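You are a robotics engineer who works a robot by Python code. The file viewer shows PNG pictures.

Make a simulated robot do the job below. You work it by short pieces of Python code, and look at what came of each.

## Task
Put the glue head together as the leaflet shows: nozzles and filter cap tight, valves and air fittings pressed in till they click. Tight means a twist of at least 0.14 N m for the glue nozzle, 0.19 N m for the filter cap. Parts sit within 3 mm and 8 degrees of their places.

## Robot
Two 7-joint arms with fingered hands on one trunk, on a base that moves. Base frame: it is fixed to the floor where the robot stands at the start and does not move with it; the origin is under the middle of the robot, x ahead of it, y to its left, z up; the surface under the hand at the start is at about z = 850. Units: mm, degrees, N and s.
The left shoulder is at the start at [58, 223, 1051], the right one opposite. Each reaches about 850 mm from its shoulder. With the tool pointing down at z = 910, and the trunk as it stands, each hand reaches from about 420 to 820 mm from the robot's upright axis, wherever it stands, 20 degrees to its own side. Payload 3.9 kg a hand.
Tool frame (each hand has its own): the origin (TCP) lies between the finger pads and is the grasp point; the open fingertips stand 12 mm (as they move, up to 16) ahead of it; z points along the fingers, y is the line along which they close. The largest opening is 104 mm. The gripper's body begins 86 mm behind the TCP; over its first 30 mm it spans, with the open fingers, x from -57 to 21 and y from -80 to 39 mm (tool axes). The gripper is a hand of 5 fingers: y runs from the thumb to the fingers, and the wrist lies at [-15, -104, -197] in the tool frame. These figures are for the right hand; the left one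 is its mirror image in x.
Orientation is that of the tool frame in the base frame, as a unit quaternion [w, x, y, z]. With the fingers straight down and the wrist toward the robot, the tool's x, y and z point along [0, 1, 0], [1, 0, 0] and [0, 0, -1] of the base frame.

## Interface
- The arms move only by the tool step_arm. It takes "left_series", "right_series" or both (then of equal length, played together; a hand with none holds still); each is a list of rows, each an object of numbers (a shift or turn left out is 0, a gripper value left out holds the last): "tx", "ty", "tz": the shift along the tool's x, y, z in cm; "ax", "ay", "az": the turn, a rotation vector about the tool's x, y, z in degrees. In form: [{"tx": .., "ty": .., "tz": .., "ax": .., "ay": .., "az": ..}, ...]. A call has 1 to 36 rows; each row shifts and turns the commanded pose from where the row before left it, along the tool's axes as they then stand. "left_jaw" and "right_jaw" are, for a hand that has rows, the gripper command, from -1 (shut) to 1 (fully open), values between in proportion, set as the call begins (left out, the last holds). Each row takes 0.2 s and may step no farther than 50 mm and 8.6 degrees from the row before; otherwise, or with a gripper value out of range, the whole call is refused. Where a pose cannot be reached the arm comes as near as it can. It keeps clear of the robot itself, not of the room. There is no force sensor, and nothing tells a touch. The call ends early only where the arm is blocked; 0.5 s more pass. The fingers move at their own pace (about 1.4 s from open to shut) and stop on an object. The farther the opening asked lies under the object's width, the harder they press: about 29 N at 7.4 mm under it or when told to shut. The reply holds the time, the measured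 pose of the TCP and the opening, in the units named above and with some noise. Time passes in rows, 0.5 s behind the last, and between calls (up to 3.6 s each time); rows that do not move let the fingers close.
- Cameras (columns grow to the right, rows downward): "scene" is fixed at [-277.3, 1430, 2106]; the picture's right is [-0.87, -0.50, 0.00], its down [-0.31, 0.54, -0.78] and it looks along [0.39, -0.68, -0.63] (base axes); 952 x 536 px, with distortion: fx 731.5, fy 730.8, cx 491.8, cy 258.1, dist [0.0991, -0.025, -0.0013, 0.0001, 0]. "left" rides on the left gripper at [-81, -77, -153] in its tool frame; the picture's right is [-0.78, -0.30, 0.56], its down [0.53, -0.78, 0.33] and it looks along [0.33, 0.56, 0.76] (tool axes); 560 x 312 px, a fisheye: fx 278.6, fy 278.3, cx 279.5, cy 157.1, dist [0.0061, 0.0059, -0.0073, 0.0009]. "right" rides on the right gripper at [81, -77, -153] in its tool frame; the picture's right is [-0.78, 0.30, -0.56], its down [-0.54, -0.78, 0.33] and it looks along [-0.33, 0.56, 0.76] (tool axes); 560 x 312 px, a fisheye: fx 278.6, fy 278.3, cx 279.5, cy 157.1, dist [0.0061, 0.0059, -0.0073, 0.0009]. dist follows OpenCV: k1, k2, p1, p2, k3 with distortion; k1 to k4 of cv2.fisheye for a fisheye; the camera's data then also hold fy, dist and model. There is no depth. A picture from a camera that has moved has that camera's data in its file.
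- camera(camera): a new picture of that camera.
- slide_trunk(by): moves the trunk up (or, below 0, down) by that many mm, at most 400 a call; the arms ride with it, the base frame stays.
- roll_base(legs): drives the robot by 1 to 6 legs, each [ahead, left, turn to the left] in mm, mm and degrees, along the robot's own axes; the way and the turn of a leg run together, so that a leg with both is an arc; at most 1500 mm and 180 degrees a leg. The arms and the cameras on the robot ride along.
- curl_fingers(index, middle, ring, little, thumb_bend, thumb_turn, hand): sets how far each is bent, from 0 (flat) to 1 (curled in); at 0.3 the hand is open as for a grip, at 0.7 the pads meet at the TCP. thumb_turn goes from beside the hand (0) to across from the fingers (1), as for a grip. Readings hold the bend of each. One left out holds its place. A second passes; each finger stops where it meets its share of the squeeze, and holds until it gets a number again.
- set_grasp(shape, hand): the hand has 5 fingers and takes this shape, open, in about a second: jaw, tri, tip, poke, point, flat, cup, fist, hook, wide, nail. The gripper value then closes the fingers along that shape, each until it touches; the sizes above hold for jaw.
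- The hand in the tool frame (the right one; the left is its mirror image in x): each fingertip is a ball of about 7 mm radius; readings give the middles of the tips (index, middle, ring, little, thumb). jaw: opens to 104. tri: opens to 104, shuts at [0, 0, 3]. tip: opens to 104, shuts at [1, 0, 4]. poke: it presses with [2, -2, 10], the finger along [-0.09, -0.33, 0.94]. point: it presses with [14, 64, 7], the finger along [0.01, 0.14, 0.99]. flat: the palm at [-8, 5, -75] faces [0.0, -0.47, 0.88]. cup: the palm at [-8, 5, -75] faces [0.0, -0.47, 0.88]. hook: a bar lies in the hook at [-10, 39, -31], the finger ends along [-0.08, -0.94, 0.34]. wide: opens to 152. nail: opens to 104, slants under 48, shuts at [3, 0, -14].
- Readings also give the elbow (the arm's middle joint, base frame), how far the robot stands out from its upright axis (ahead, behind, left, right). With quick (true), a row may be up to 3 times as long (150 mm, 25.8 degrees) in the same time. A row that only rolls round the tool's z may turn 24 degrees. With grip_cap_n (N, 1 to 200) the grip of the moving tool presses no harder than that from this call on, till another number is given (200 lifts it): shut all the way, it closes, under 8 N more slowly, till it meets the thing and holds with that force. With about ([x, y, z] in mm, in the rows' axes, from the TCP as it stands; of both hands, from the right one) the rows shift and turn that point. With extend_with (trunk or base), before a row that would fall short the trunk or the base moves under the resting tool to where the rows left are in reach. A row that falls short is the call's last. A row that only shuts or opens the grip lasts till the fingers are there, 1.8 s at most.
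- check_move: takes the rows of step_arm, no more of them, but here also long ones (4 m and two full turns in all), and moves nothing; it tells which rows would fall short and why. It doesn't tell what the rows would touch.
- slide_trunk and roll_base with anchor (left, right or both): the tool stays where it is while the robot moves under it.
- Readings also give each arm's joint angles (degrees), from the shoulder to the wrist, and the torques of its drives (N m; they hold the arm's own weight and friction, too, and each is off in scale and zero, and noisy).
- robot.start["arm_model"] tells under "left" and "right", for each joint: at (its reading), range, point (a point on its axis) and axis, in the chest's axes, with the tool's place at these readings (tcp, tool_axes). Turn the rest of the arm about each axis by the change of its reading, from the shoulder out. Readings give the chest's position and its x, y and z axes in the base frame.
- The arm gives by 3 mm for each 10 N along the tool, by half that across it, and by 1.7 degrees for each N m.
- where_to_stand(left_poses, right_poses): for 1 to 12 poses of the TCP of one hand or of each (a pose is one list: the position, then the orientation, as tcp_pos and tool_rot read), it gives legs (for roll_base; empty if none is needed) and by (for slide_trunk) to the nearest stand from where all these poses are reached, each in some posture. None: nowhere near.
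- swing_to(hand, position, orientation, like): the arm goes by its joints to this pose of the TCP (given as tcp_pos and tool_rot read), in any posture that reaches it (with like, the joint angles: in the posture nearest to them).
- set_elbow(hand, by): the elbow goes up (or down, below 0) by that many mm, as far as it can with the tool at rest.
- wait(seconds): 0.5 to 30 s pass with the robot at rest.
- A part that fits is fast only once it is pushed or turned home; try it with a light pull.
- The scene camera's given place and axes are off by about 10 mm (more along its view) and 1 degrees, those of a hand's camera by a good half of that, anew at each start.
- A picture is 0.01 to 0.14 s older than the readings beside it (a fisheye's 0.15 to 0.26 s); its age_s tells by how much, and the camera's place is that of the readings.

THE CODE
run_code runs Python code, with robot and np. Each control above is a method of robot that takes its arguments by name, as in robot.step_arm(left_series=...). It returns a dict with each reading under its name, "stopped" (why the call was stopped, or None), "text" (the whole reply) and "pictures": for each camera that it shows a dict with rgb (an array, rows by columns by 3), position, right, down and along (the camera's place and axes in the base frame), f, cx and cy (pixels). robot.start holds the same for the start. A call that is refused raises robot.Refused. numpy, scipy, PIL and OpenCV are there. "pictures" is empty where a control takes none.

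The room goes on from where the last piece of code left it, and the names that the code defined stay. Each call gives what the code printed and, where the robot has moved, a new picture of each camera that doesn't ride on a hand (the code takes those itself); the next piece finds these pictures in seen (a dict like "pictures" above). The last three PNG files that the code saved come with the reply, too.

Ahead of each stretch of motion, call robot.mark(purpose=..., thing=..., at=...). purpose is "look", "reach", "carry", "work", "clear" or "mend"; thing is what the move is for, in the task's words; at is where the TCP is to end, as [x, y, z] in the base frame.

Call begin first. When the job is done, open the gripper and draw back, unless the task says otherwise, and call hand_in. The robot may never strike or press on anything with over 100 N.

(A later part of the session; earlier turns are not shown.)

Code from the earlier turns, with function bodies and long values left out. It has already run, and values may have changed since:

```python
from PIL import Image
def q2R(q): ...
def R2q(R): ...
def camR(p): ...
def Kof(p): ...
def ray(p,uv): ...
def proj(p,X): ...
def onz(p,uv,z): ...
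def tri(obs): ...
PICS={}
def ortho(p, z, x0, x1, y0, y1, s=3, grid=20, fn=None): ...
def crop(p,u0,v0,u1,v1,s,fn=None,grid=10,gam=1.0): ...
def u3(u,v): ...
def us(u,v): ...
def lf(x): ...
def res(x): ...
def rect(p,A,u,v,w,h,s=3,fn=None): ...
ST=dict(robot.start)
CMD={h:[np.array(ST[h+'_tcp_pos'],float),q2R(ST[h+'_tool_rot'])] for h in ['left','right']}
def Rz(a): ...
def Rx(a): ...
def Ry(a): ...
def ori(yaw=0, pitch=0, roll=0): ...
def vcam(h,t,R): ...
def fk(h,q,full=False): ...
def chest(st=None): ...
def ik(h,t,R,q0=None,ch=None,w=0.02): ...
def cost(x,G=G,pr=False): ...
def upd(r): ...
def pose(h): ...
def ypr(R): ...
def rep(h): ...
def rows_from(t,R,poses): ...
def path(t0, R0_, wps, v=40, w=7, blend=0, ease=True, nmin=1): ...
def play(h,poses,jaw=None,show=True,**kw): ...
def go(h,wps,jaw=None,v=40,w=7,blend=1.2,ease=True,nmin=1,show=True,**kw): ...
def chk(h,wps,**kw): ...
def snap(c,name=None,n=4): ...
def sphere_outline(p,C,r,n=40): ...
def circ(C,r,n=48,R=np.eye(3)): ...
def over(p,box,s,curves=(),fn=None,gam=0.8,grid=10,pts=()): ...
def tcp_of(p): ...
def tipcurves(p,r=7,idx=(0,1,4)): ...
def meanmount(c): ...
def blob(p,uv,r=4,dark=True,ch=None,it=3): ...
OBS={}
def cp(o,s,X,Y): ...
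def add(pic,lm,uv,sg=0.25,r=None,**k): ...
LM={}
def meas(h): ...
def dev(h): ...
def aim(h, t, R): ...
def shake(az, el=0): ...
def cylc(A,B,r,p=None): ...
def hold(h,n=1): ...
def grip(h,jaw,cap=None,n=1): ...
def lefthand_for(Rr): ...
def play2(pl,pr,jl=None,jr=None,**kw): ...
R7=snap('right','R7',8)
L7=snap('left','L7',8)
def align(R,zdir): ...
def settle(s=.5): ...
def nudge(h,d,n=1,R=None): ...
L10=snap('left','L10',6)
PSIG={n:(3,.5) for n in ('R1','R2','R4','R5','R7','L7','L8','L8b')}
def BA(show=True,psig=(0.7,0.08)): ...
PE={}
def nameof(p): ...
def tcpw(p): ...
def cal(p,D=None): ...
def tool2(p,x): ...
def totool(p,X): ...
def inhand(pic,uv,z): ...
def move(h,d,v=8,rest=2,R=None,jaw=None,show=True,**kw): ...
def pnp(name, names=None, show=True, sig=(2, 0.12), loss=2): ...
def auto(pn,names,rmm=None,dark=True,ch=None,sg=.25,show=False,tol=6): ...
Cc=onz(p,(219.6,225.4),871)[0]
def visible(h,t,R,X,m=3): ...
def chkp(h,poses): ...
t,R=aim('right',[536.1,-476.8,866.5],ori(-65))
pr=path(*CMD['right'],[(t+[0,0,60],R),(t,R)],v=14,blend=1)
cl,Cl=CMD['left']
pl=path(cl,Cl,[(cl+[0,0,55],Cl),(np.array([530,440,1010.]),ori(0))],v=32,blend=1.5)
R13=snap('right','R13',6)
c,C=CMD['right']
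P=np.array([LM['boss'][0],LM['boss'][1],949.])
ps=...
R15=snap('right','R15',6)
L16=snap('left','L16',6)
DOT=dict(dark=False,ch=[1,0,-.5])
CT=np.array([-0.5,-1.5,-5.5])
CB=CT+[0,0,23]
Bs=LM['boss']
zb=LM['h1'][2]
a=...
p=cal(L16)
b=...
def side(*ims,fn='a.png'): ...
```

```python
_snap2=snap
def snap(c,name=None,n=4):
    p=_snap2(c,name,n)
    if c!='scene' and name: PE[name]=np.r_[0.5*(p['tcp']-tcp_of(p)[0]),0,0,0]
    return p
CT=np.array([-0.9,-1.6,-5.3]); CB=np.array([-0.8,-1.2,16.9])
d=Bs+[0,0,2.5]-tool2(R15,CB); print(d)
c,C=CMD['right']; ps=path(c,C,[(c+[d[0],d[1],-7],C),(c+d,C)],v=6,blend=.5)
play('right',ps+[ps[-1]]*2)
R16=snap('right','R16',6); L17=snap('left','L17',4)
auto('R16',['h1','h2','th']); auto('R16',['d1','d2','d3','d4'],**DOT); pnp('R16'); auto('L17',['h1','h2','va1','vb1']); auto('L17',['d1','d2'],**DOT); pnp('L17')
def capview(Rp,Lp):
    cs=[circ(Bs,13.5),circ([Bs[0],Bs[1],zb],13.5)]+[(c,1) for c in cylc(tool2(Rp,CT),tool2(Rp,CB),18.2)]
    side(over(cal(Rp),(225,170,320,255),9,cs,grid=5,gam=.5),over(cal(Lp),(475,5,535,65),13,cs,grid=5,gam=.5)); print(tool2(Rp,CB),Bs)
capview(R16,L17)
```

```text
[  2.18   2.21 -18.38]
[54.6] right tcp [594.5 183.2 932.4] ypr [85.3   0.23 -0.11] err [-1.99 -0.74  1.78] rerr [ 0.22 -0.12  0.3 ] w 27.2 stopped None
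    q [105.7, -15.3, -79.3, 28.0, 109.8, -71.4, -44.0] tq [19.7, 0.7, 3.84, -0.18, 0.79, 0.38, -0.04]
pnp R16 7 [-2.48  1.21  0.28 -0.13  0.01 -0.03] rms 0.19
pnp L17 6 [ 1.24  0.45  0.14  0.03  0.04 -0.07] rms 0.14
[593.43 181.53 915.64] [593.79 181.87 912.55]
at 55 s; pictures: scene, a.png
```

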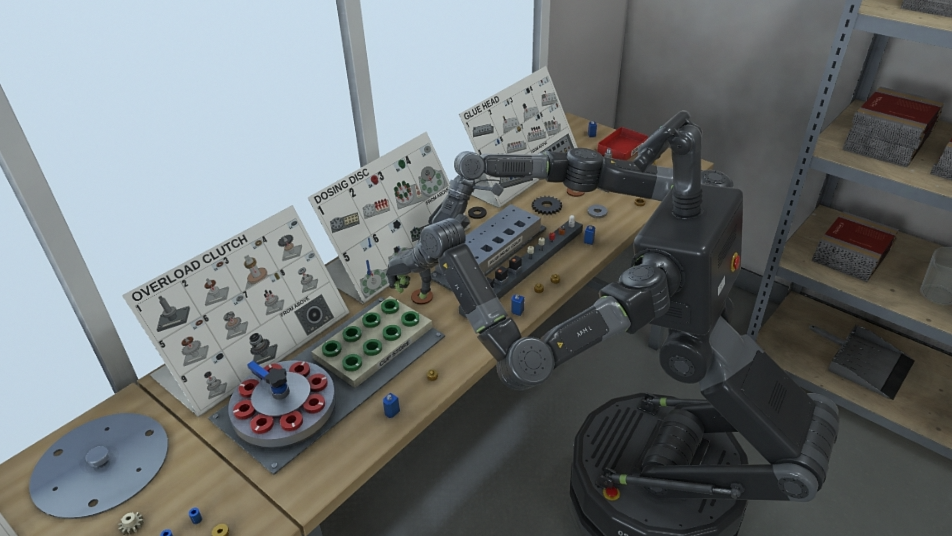

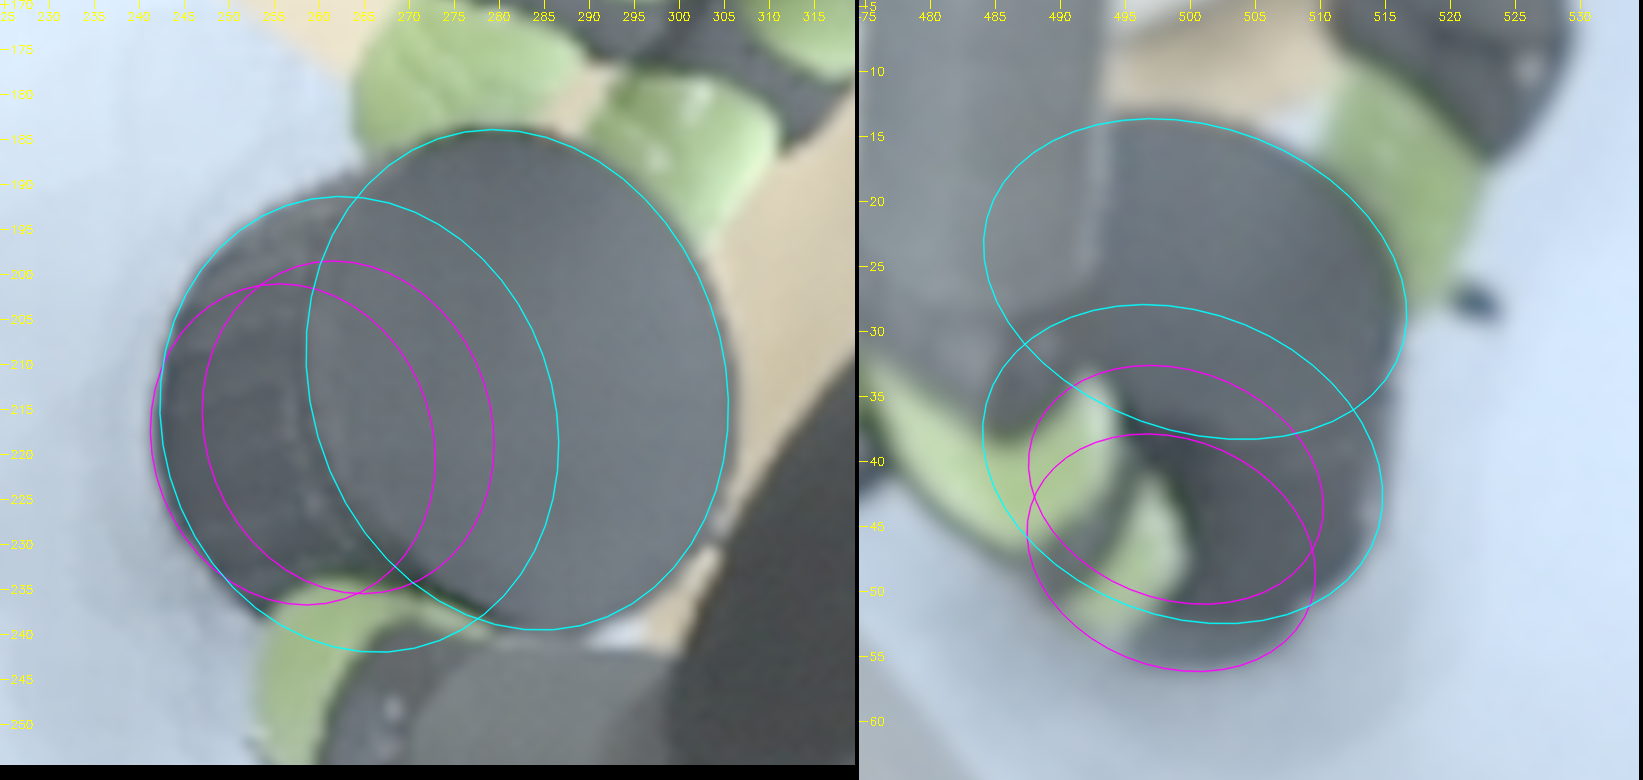

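```python
move('right',[0.35,0.35,-9],v=3.5,rest=2); print(ST['right_fingertips'])
R17=snap('right','R17',6); L18=snap('left','L18',4)
auto('R17',['h1','h2','th']); auto('R17',['d1','d2','d3','d4'],**DOT); pnp('R17'); auto('L18',['h1','h2','va1','vb1']); auto('L18',['d1','d2'],**DOT); pnp('L18')
capview(R17,L18)
```

```text
[55.9] right tcp [594.1 183.4 925.3] ypr [85.3   0.35 -0.1 ] err [-2.74 -0.89  3.68] rerr [ 0.34 -0.13  0.3 ] w 27.6 stopped None
    q [104.9, -15.2, -79.3, 28.5, 109.3, -70.7, -44.1] tq [17.84, 1.29, 2.92, -0.08, 0.14, 0.02, -0.06]
[[8.4, 19.9, 3.2], [-7.6, 20.8, 4.5], [-25.4, -4.9, -66.2], [-37.1, -5.7, -69.8], [-1.2, -24.7, 3.1]]
pnp R17 7 [-0.06  0.42 -0.07 -0.14  0.01 -0.06] rms 0.19
pnp L18 6 [ 0.93  0.49  0.32  0.02  0.03 -0.05] rms 0.15
[593.62 182.24 908.14] [593.79 181.87 912.55]
at 56 s; pictures: scene, a.png
```

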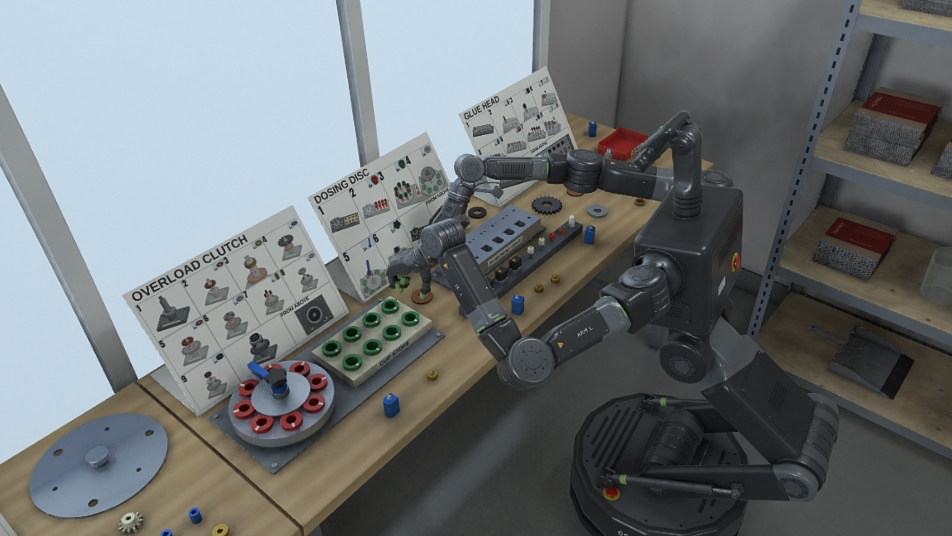

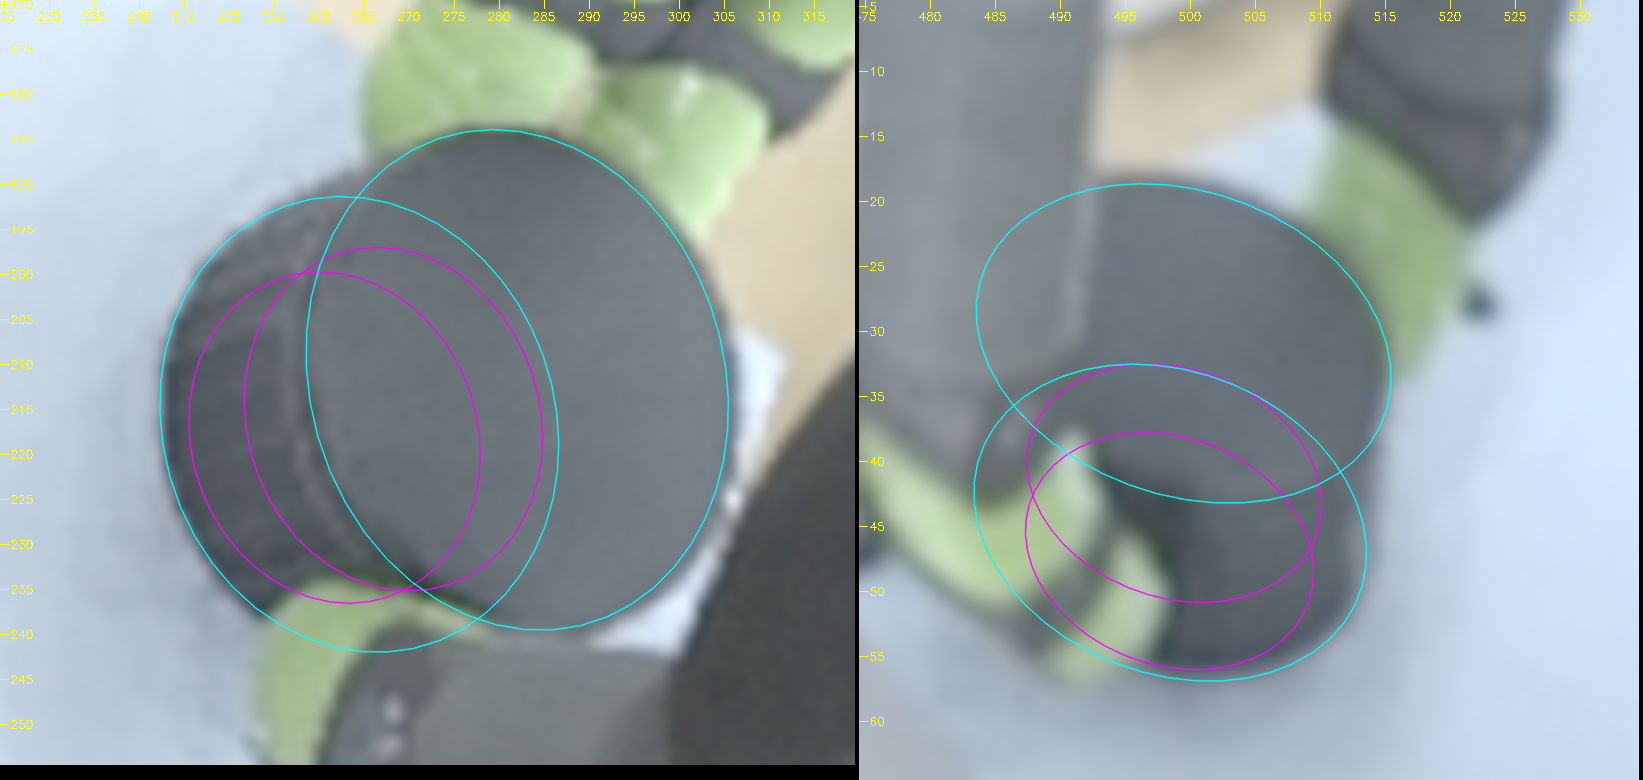

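```python
def screw_path(h,dyaw,dz=0,ct=(0,0,0),w=8,drift=(0,0)):
    c,C=CMD[h]; A=c+C@np.array(ct,float); n=int(np.ceil(abs(dyaw)/w+1.1)); ws=np.ones(n); ws[0]=.5; ws[-1]=.4; u=np.cumsum(ws)/ws.sum()
    return [(A+Rz(dyaw*k)@(c-A)+np.array([drift[0],drift[1],dz])*k,Rz(dyaw*k)@C) for k in u]
robot.mark(purpose='work',thing='filter cap',at=[594,182,924])
ps=screw_path('right',-88,-1.0,(-0.8,-1.4,0),drift=(-1.0,0.5))
play('right',ps+[ps[-1]]); print(ST['right_fingertips'])
R18=snap('right','R18',6); L19=snap('left','L19',4)
auto('L19',['h1','h2']); auto('L19',['d1','d2'],**DOT); pnp('L19')
capview(R18,L19); crop(R18,0,0,560,312,3,'b.png',20)
```

```text
[58.9] right tcp [595.4 182.7 924.7] ypr [-2.68  0.48  0.34] err [-2.55 -1.35  4.08] rerr [ 0.31 -0.49  0.32] w 28.1 stopped None
    q [111.2, -17.3, -92.9, 51.5, 66.8, -80.0, 74.2] tq [14.36, 1.82, 3.77, -0.73, 0.32, -0.53, -0.08]
[[8.8, 20.0, 4.0], [-7.6, 20.8, 4.5], [-25.4, -4.9, -66.2], [-37.1, -5.7, -69.8], [-0.1, -24.0, 3.1]]
pnp L19 4 [ 0.96  0.73  0.05  0.01  0.03 -0.07] rms 0.2
[594.72 181.65 907.59] [593.79 181.87 912.55]
at 59 s; pictures: scene, a.png, b.png
```

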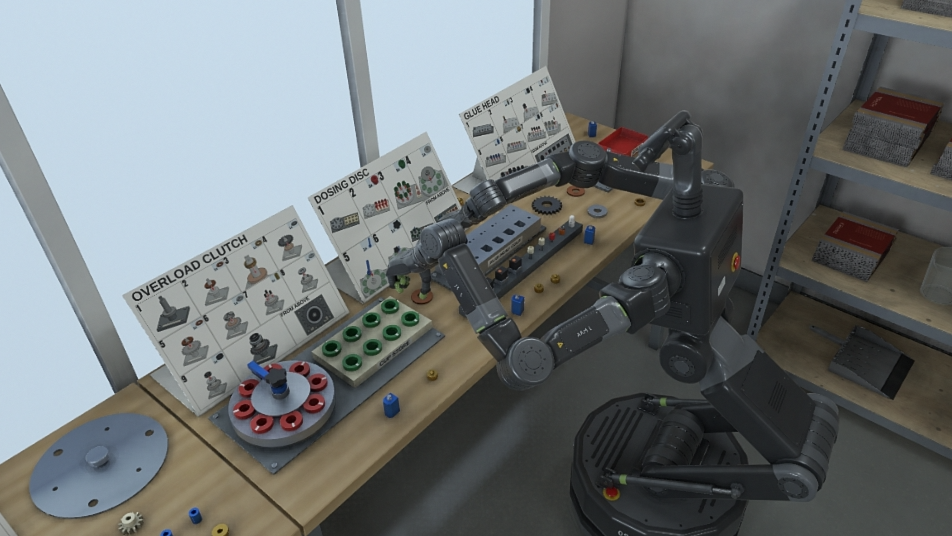

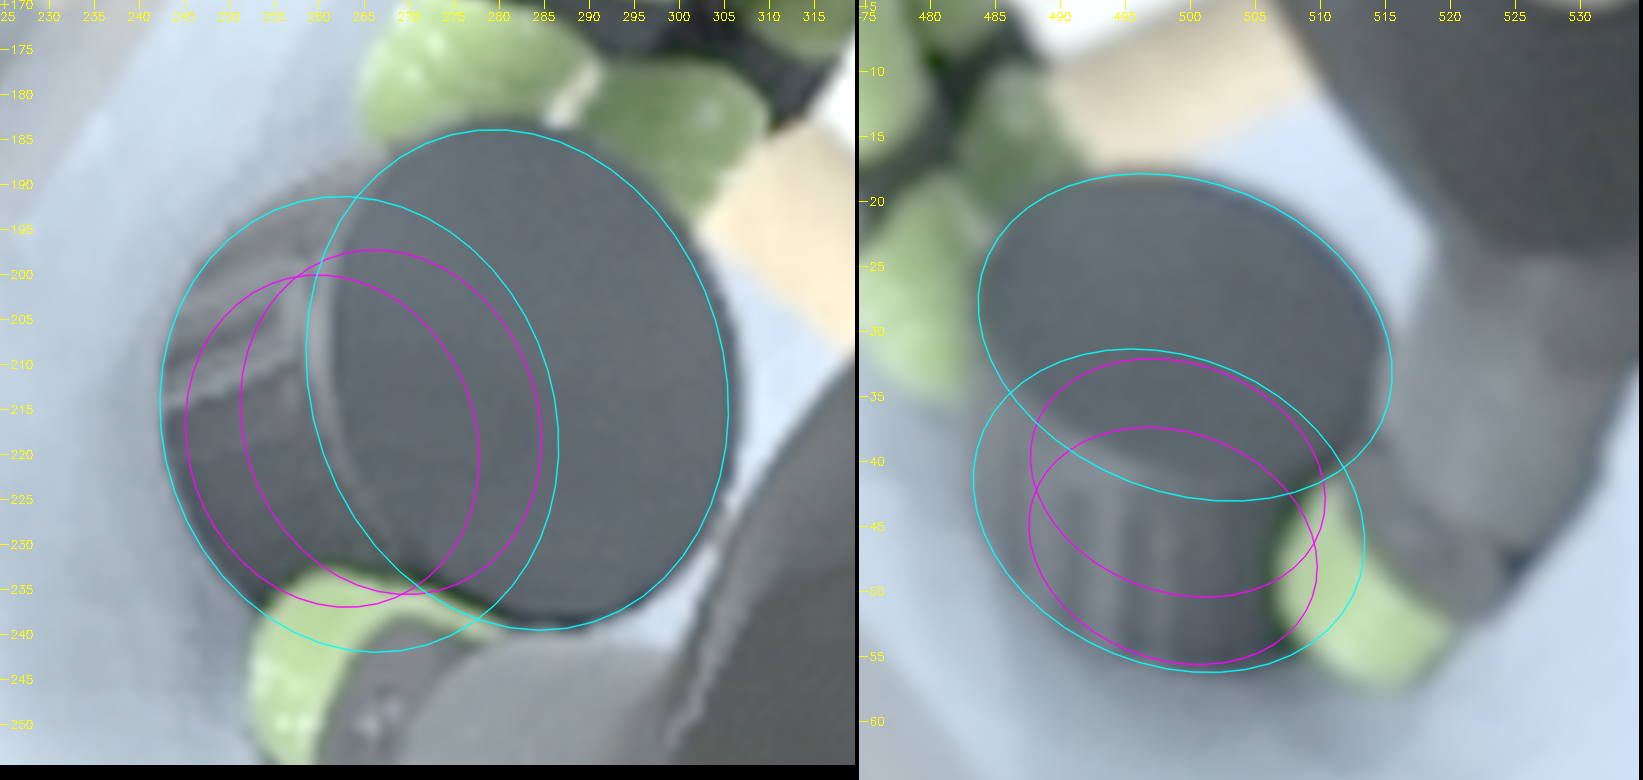

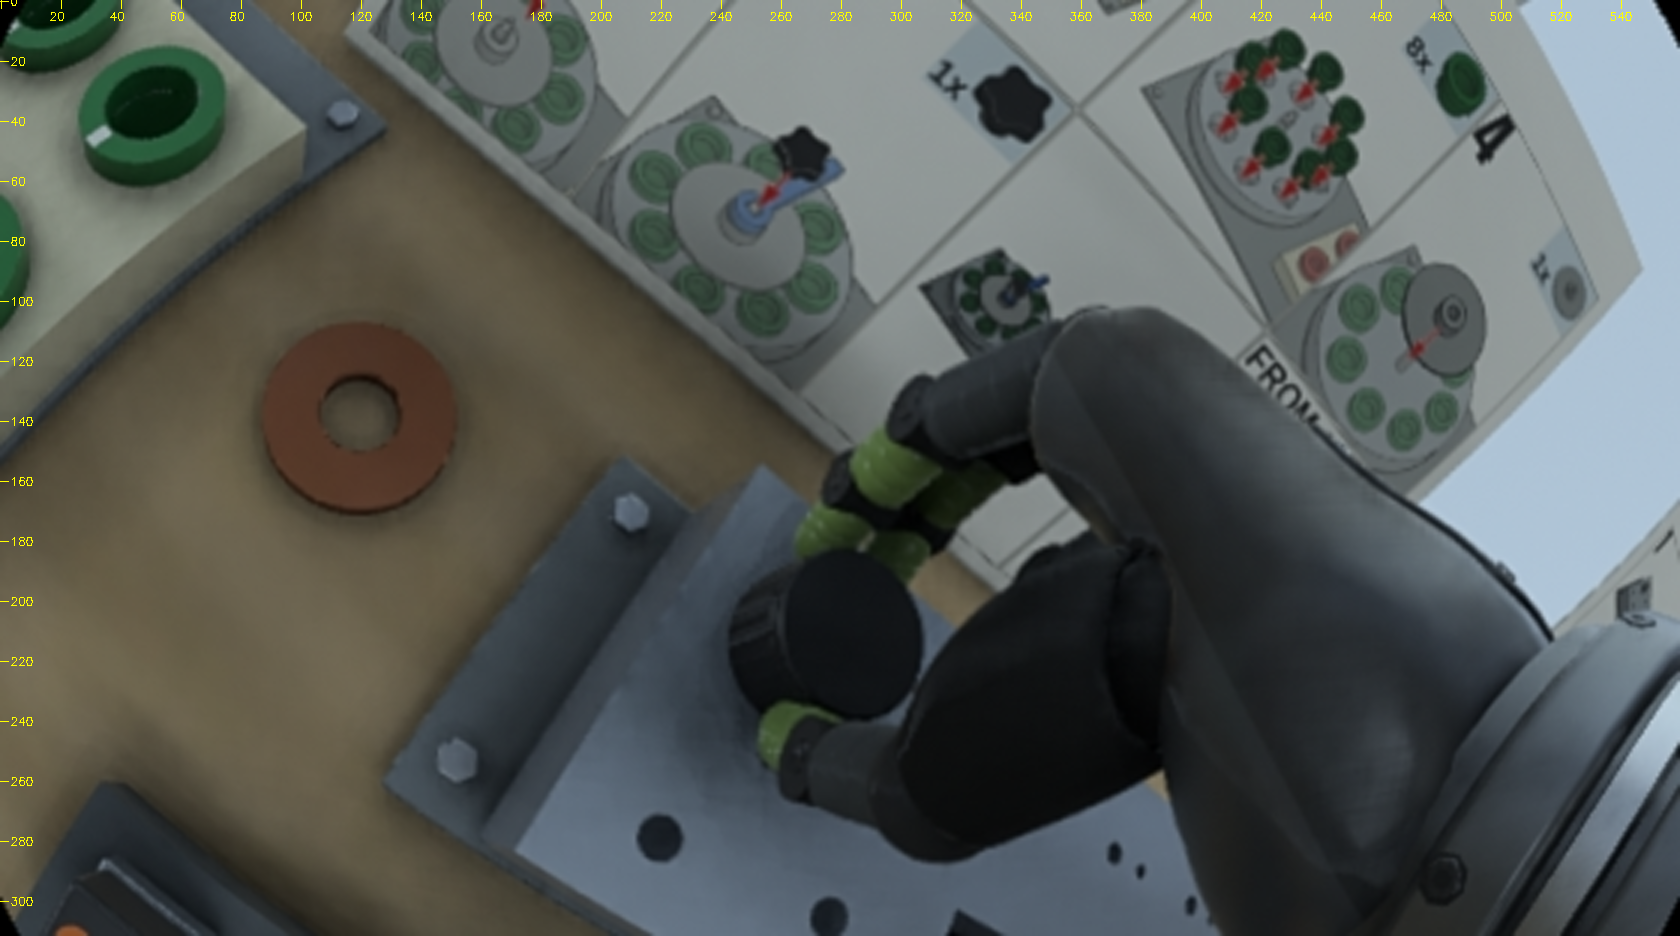

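```python
def onplane_tool(pc,uv,ph,x):
    t,R=tcpw(ph); p=cal(pc); o=R.T@(p['position']-t); d=R.T@ray(p,uv)[0]; return o+d*(x-o[0])/d[0]
for nm,uv,x in [('iDIP',(294.5,213.5),12),('iPIP',(279,195),13),('tIP',(336,186),3),('tMP',(332,153),5),('ttip',(337,213),0),('rPIP',(305,199),-26),('rDIP',(318.5,177),-26)]:
    print(nm,onplane_tool(L7,uv,R7,x))
# joints of the right hand seen by both cameras
for nm,a,b in [('iDIP',(273,171),(294.5,213.5)),('iPIP',(297.5,145),(279,195)),('tIP',(268,238),(336,186))]:
    X,e=tri([(cal(R7),a),(cal(L7),b)]); print(nm,totool(R7,X),e)
over(cal(L10),(200,90,400,250),8,fn='a.png',gam=.6)
```

```text
iDIP [ 12.    20.88 -10.76]
iPIP [ 13.    29.41 -35.94]
tIP [  3.   -24.46 -17.67]
tMP [  5.  -35.4 -48.8]
ttip [  0.   -13.93   4.99]
rPIP [-26.   20.6 -35.8]
rDIP [-26.    -3.63 -50.32]
iDIP [17.27 18.16 -8.38] [array([ 0. , -0.4]), array([ 0.3, -0. ])]
iPIP [ 18.95  26.61 -32.85] [array([0. , 0.3]), array([-0.2, -0. ])]
tIP [  8.41 -25.91 -15.27] [array([ 0. , -0.2]), array([ 0.1, -0. ])]
at 59 s; pictures: a.png
```

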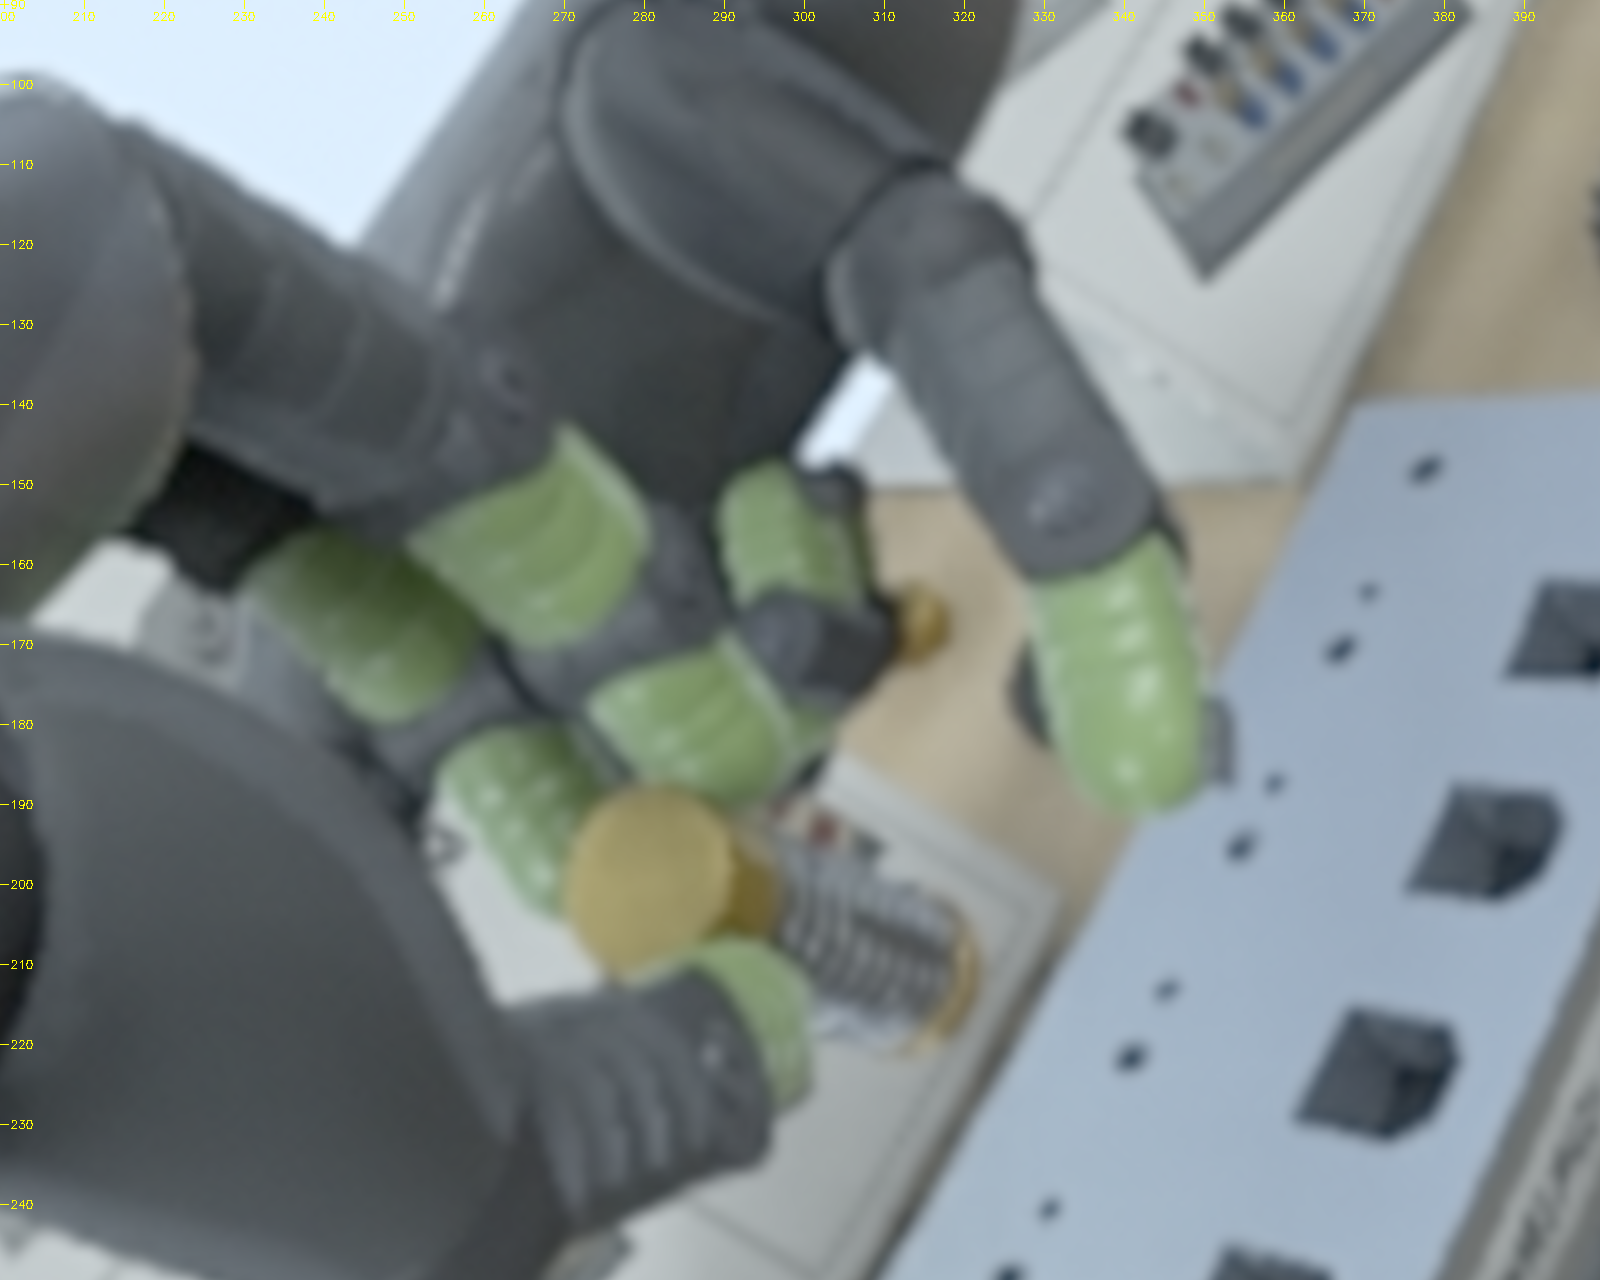

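```python
add('R0','red',cp((60,70),7,993,1392),.5); add('L11','red',u3(1557,48),.5); add('L8c','red',u3(1379,474),.5)
LM['red'],e=tri([(cal(PICS[p]),OBS[(p,'red')][0]) for p in ('R0','L11','L8c')]); print(LM['red'],e)
robot.mark(purpose='clear',thing='filter cap',at=[415,-47,975])
grip('right',0.12)
cr,Cr=CMD['right']; cl,Cl=CMD['left']
pr=path(cr,Cr,[(cr+[0,0,60],Cr),(np.array([415,-47,975.]),ori(0))],v=32,blend=1.5)
P=np.array([Bs[0],Bs[1],924.])
pl=hold('left',5)+path(cl,Cl,[(P+[0,0,45],ori(120))],v=32,w=8)
robot.mark(purpose='reach',thing='filter cap',at=P.tolist())
play2(pl+[pl[-1]],pr,jl=0.15,jr=-0.35)
L20=snap('left','L20',6); R19=snap('right','R19',6); print(ST['left_elbow'])
crop(L20,0,0,560,312,3,'a.png',20); crop(R19,0,0,560,312,3,'b.png',20)
```

```text
[415.49 -46.08 904.32] [array([-0.3, -0.1]), array([-0.3,  0.6]), array([ 0.1, -0.9])]
[60.6] grip right 58.4 [[8.3, 36.2, 3.9], [-8.3, 37.0, 4.3], [-0.2, -36.1, 2.7]] None
[66.5] left tcp [592.8 181.5 970.3] ypr [120.02   0.11  -0.03] err [-0.99 -0.37  1.3 ] rerr [0.11 0.03 0.02] w 58.0 stopped None
    q [126.7, 1.0, -135.6, 43.6, 120.2, -115.0, 144.6] tq [18.65, 1.58, 2.73, -4.28, -0.29, -0.6, 0.01]
[66.5] right tcp [415.1 -48.9 975.3] ypr [ 0.32 -0.    0.  ] err [ 0.1 -1.9  0.3] rerr [0.   0.   0.32] w 34.0 stopped None
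    q [120.4, 29.4, -84.0, 126.6, 77.1, -96.5, 95.3] tq [13.42, -0.42, 5.51, -2.28, -0.67, -0.12, 0.0]
[359.5, 215.3, 1189.2]
at 67 s; pictures: scene, a.png, b.png
```

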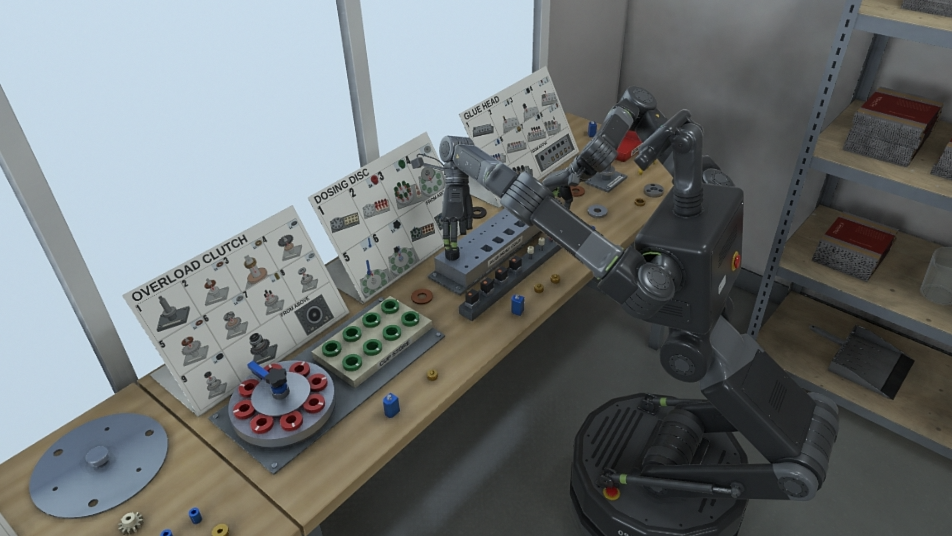

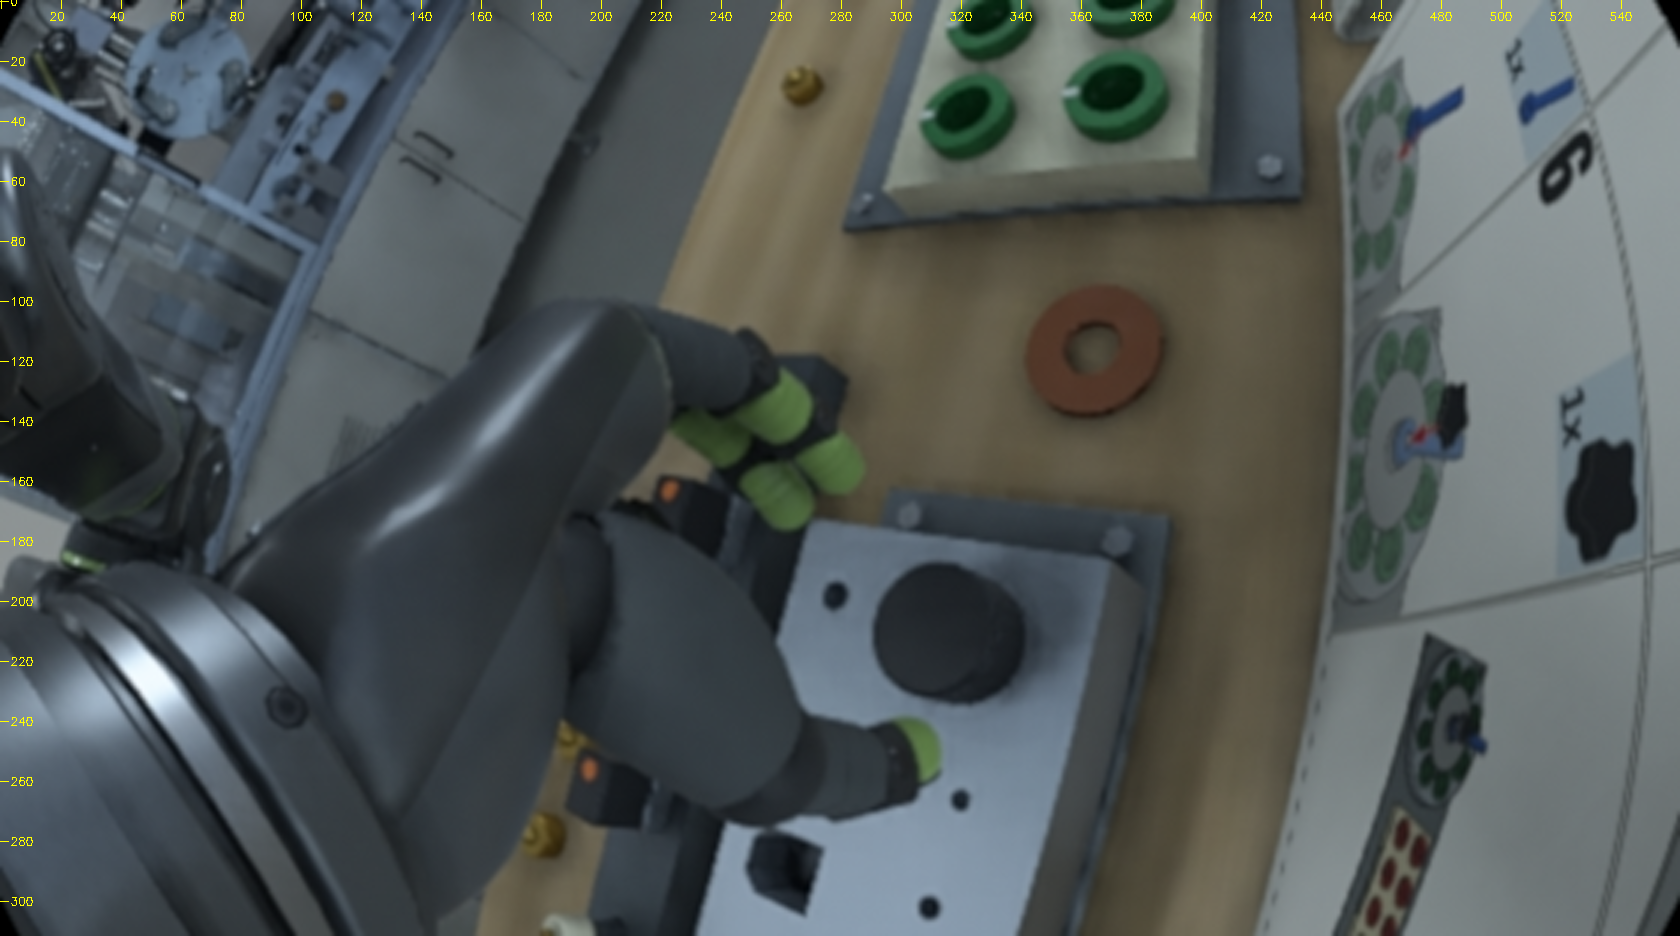

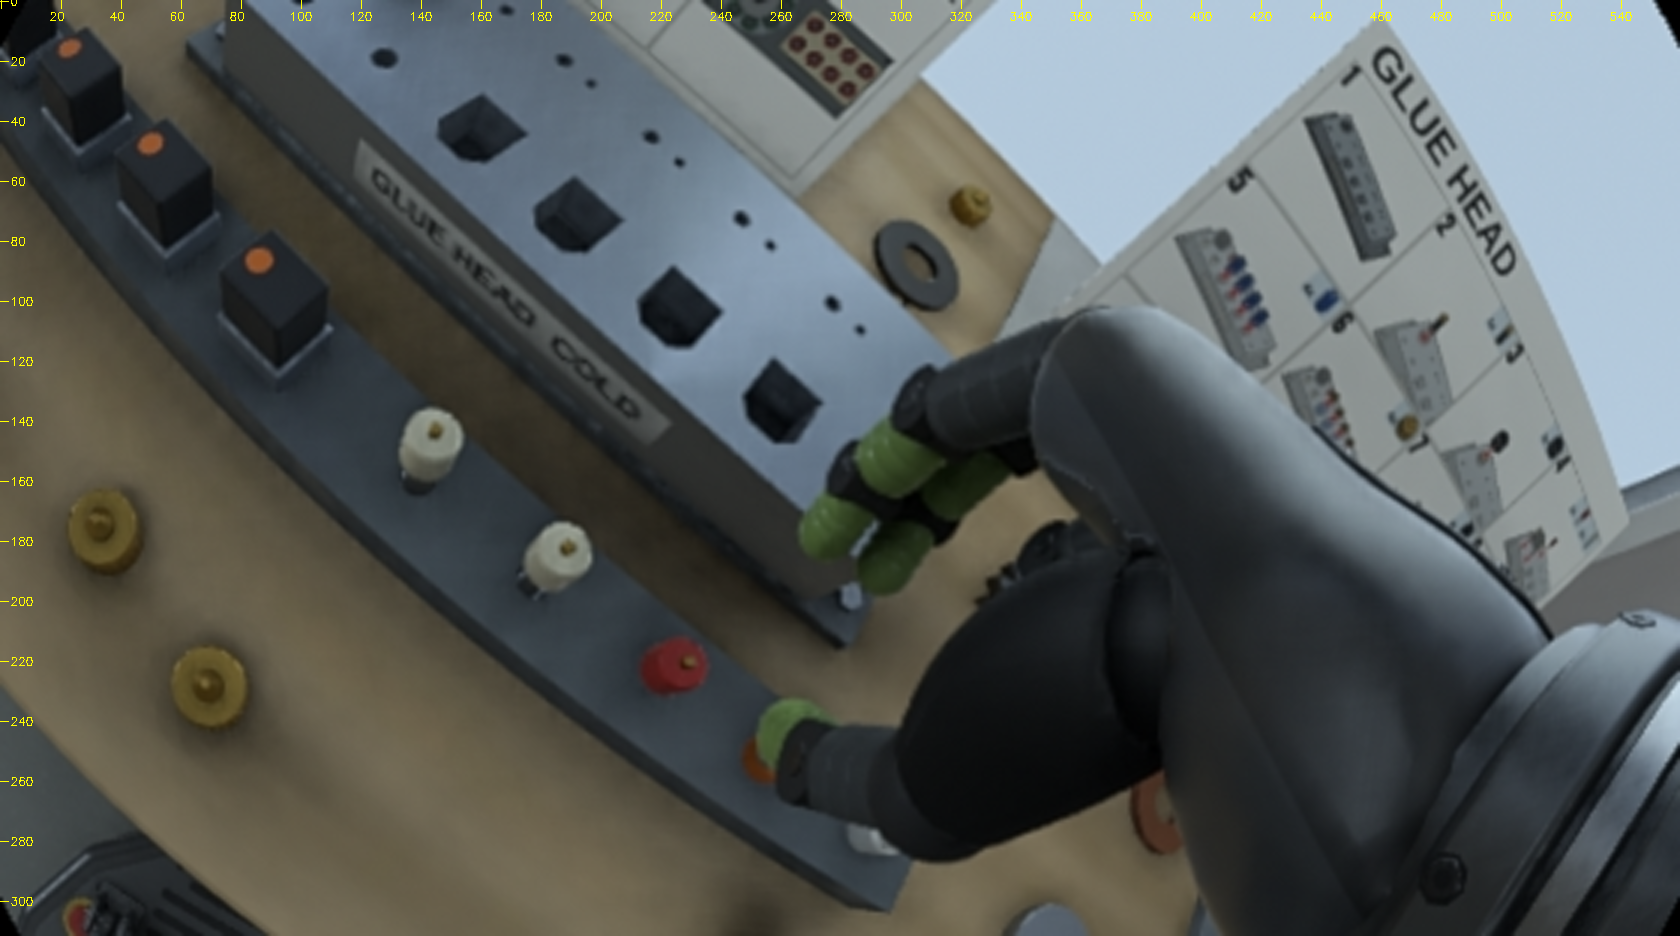

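```python
PSIG['L20']=(1.5,.15)
auto('L20',['h1','th','va1'],show=True); auto('L20',['d2','d4'],show=True,**DOT); add('L20','ringA',u3(1092,349),.6); add('L20','bolt',u3(1270,165),.5); add('L20','bolt2',u3(866,203),.6)
auto('R19',['h2','va1','vb1','va2','vb2','va3','vb3','va4','vb4'],show=True); auto('R19',['d2','d3','d4'],show=True,**DOT)
add('R19','w1',u3(436,429),.5); add('R19','w2',u3(569,546),.5); add('R19','red',u3(690,662),.5); add('R19','ringB',u3(918,265),.7)
add('R18','ringA',u3(360,413),.5); add('R18','bolt',u3(343,114),.5); auto('R18',['h1','h2','va2','vb2'],show=True)
for k in [k for k in OBS if k[1] in('n1','n2')]: del OBS[k]
s=BA(1); Bs=LM['boss']; zb=LM['h1'][2]
cs=[circ([Bs[0],Bs[1],z],18.2) for z in (907.8,930)]
over(cal(L20),(270,170,360,250),10,cs,'a.png',grid=5,gam=.55); print(Bs,zb,tcpw(L20)[0])
```

```text
[('h1', [0.6, -0.2]), ('th', [0.6, -0.5]), ('va1', [0.6, -0.2])]
[('d2', [0.9, -0.3]), ('d4', [1.0, -0.2])]
[('h2', [-0.0, -0.7]), ('va1', [-0.5, -0.5]), ('vb1', [-0.5, -0.5]), ('va2', [-0.7, -0.6]), ('vb2', [-0.7, -0.6]), ('va3', [-1.0, -0.9]), ('vb3', [-0.9, -0.9]), ('va4', [-1.0, -0.9]), ('vb4', [-1.1, -1.1])]
[('d2', [0.8, -0.5]), ('d3', [0.5, -0.8]), ('d4', [0.0, -1.3])]
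[('h1', [-1.5, -2.2]), ('va2', [-0.3, 3.7]), ('vb2', [-0.2, 4.0])]
left [-2.48  3.48 -5.82 -0.39  0.4  -0.03] [0.42 0.41 0.5  0.09 0.08 0.07]
right [ 1.3   0.05  5.92  0.05 -0.05  0.03] [0.37 0.37 0.53 0.09 0.09 0.08]
Z {'blk': 903.4, 'dots': 912.9} [0.56 0.56]
rms 0.29 big [('L0', 'bolt', [-1.6, -0.4]), ('L20', 'bolt', [-0.2, 0.9]), ('L8c', 'boss', [-1.5, 0.2]), ('L8c', 'ringB', [-1.3, 0.2]), ('L8c', 'red', [0.1, -1.0]), ('R0', 'd1', [0.7, 0.9])]
[594.11 181.67 912.34] 903.3781556060376 [592.88 180.35 971.37]
at 67 s; pictures: a.png
```

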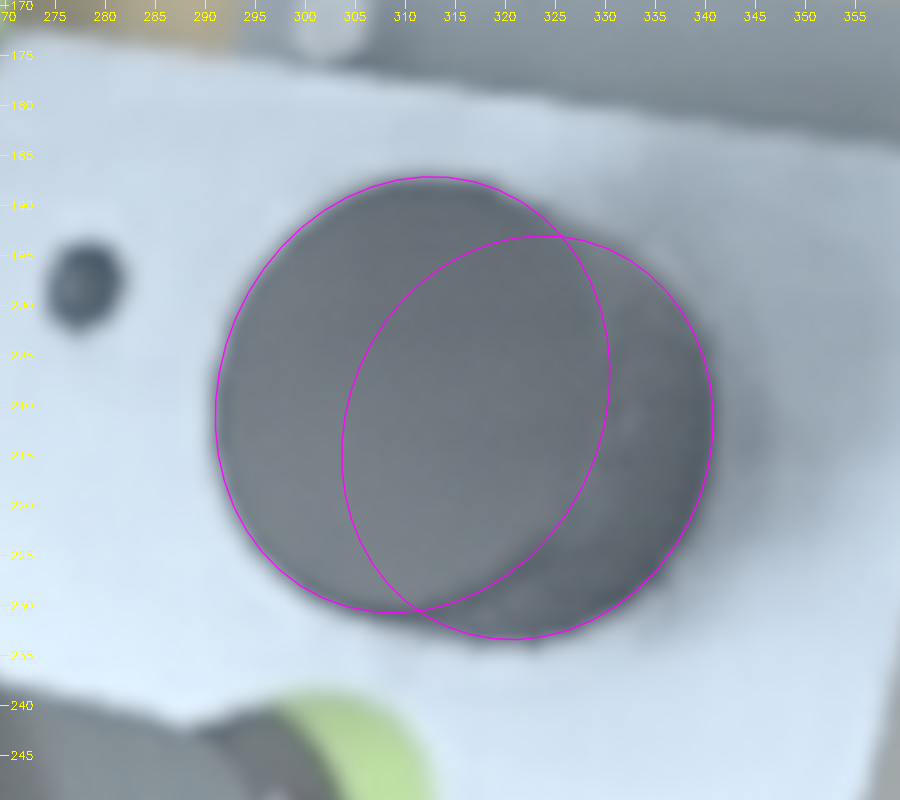

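```python
ERR={}
def seterr(p):
    t,R=tcpw(p); ERR[p['cam']]=t-p['cmd'][0]; return ERR[p['cam']]
print(seterr(L20))
R=CMD['left'][1]; P=np.array([Bs[0],Bs[1],925.])-R@[0,-1.3,0]
go('left',[(P-ERR['left'],R)],v=14,show=False)
grip('left',-1,16)
L21=snap('left','L21',6)
robot.mark(purpose='work',thing='filter cap',at=[594,182,923])
ps=screw_path('left',-250,-2.5,(0,-1.3,0),drift=(-0.4,-0.3)); print(len(ps))
play('left',ps+[ps[-1]]); print(ST['left_fingertips'])
L22=snap('left','L22',6)
side(over(cal(L21),(240,160,340,250),9,cs,grid=5,gam=.5),over(cal(L22),(240,160,340,250),9,cs,grid=5,gam=.5))
crop(L22,0,0,560,312,3,'b.png',20)
```

```text
[-0.91 -1.52  2.37]
[69.9] grip left 28.6 [[-8.5, 18.2, 4.4], [9.5, 18.6, 4.3], [0.1, -26.0, 2.6]] None
33
[76.9] left tcp [592.9 179.4 923.5] ypr [-130.13    0.03    0.25] err [-0.88 -2.49  3.37] rerr [-0.19 -0.18 -0.13] w 29.2 stopped None
    q [108.2, 18.2, -96.0, 32.5, 132.3, -109.2, -108.4] tq [17.0, 0.99, 2.89, -1.64, -0.15, -0.57, -0.02]
[[-8.5, 18.2, 4.4], [9.6, 18.2, 2.2], [24.8, -3.8, -65.8], [36.8, -5.5, -69.8], [1.2, -25.0, 3.6]]
at 77 s; pictures: scene, a.png, b.png
```

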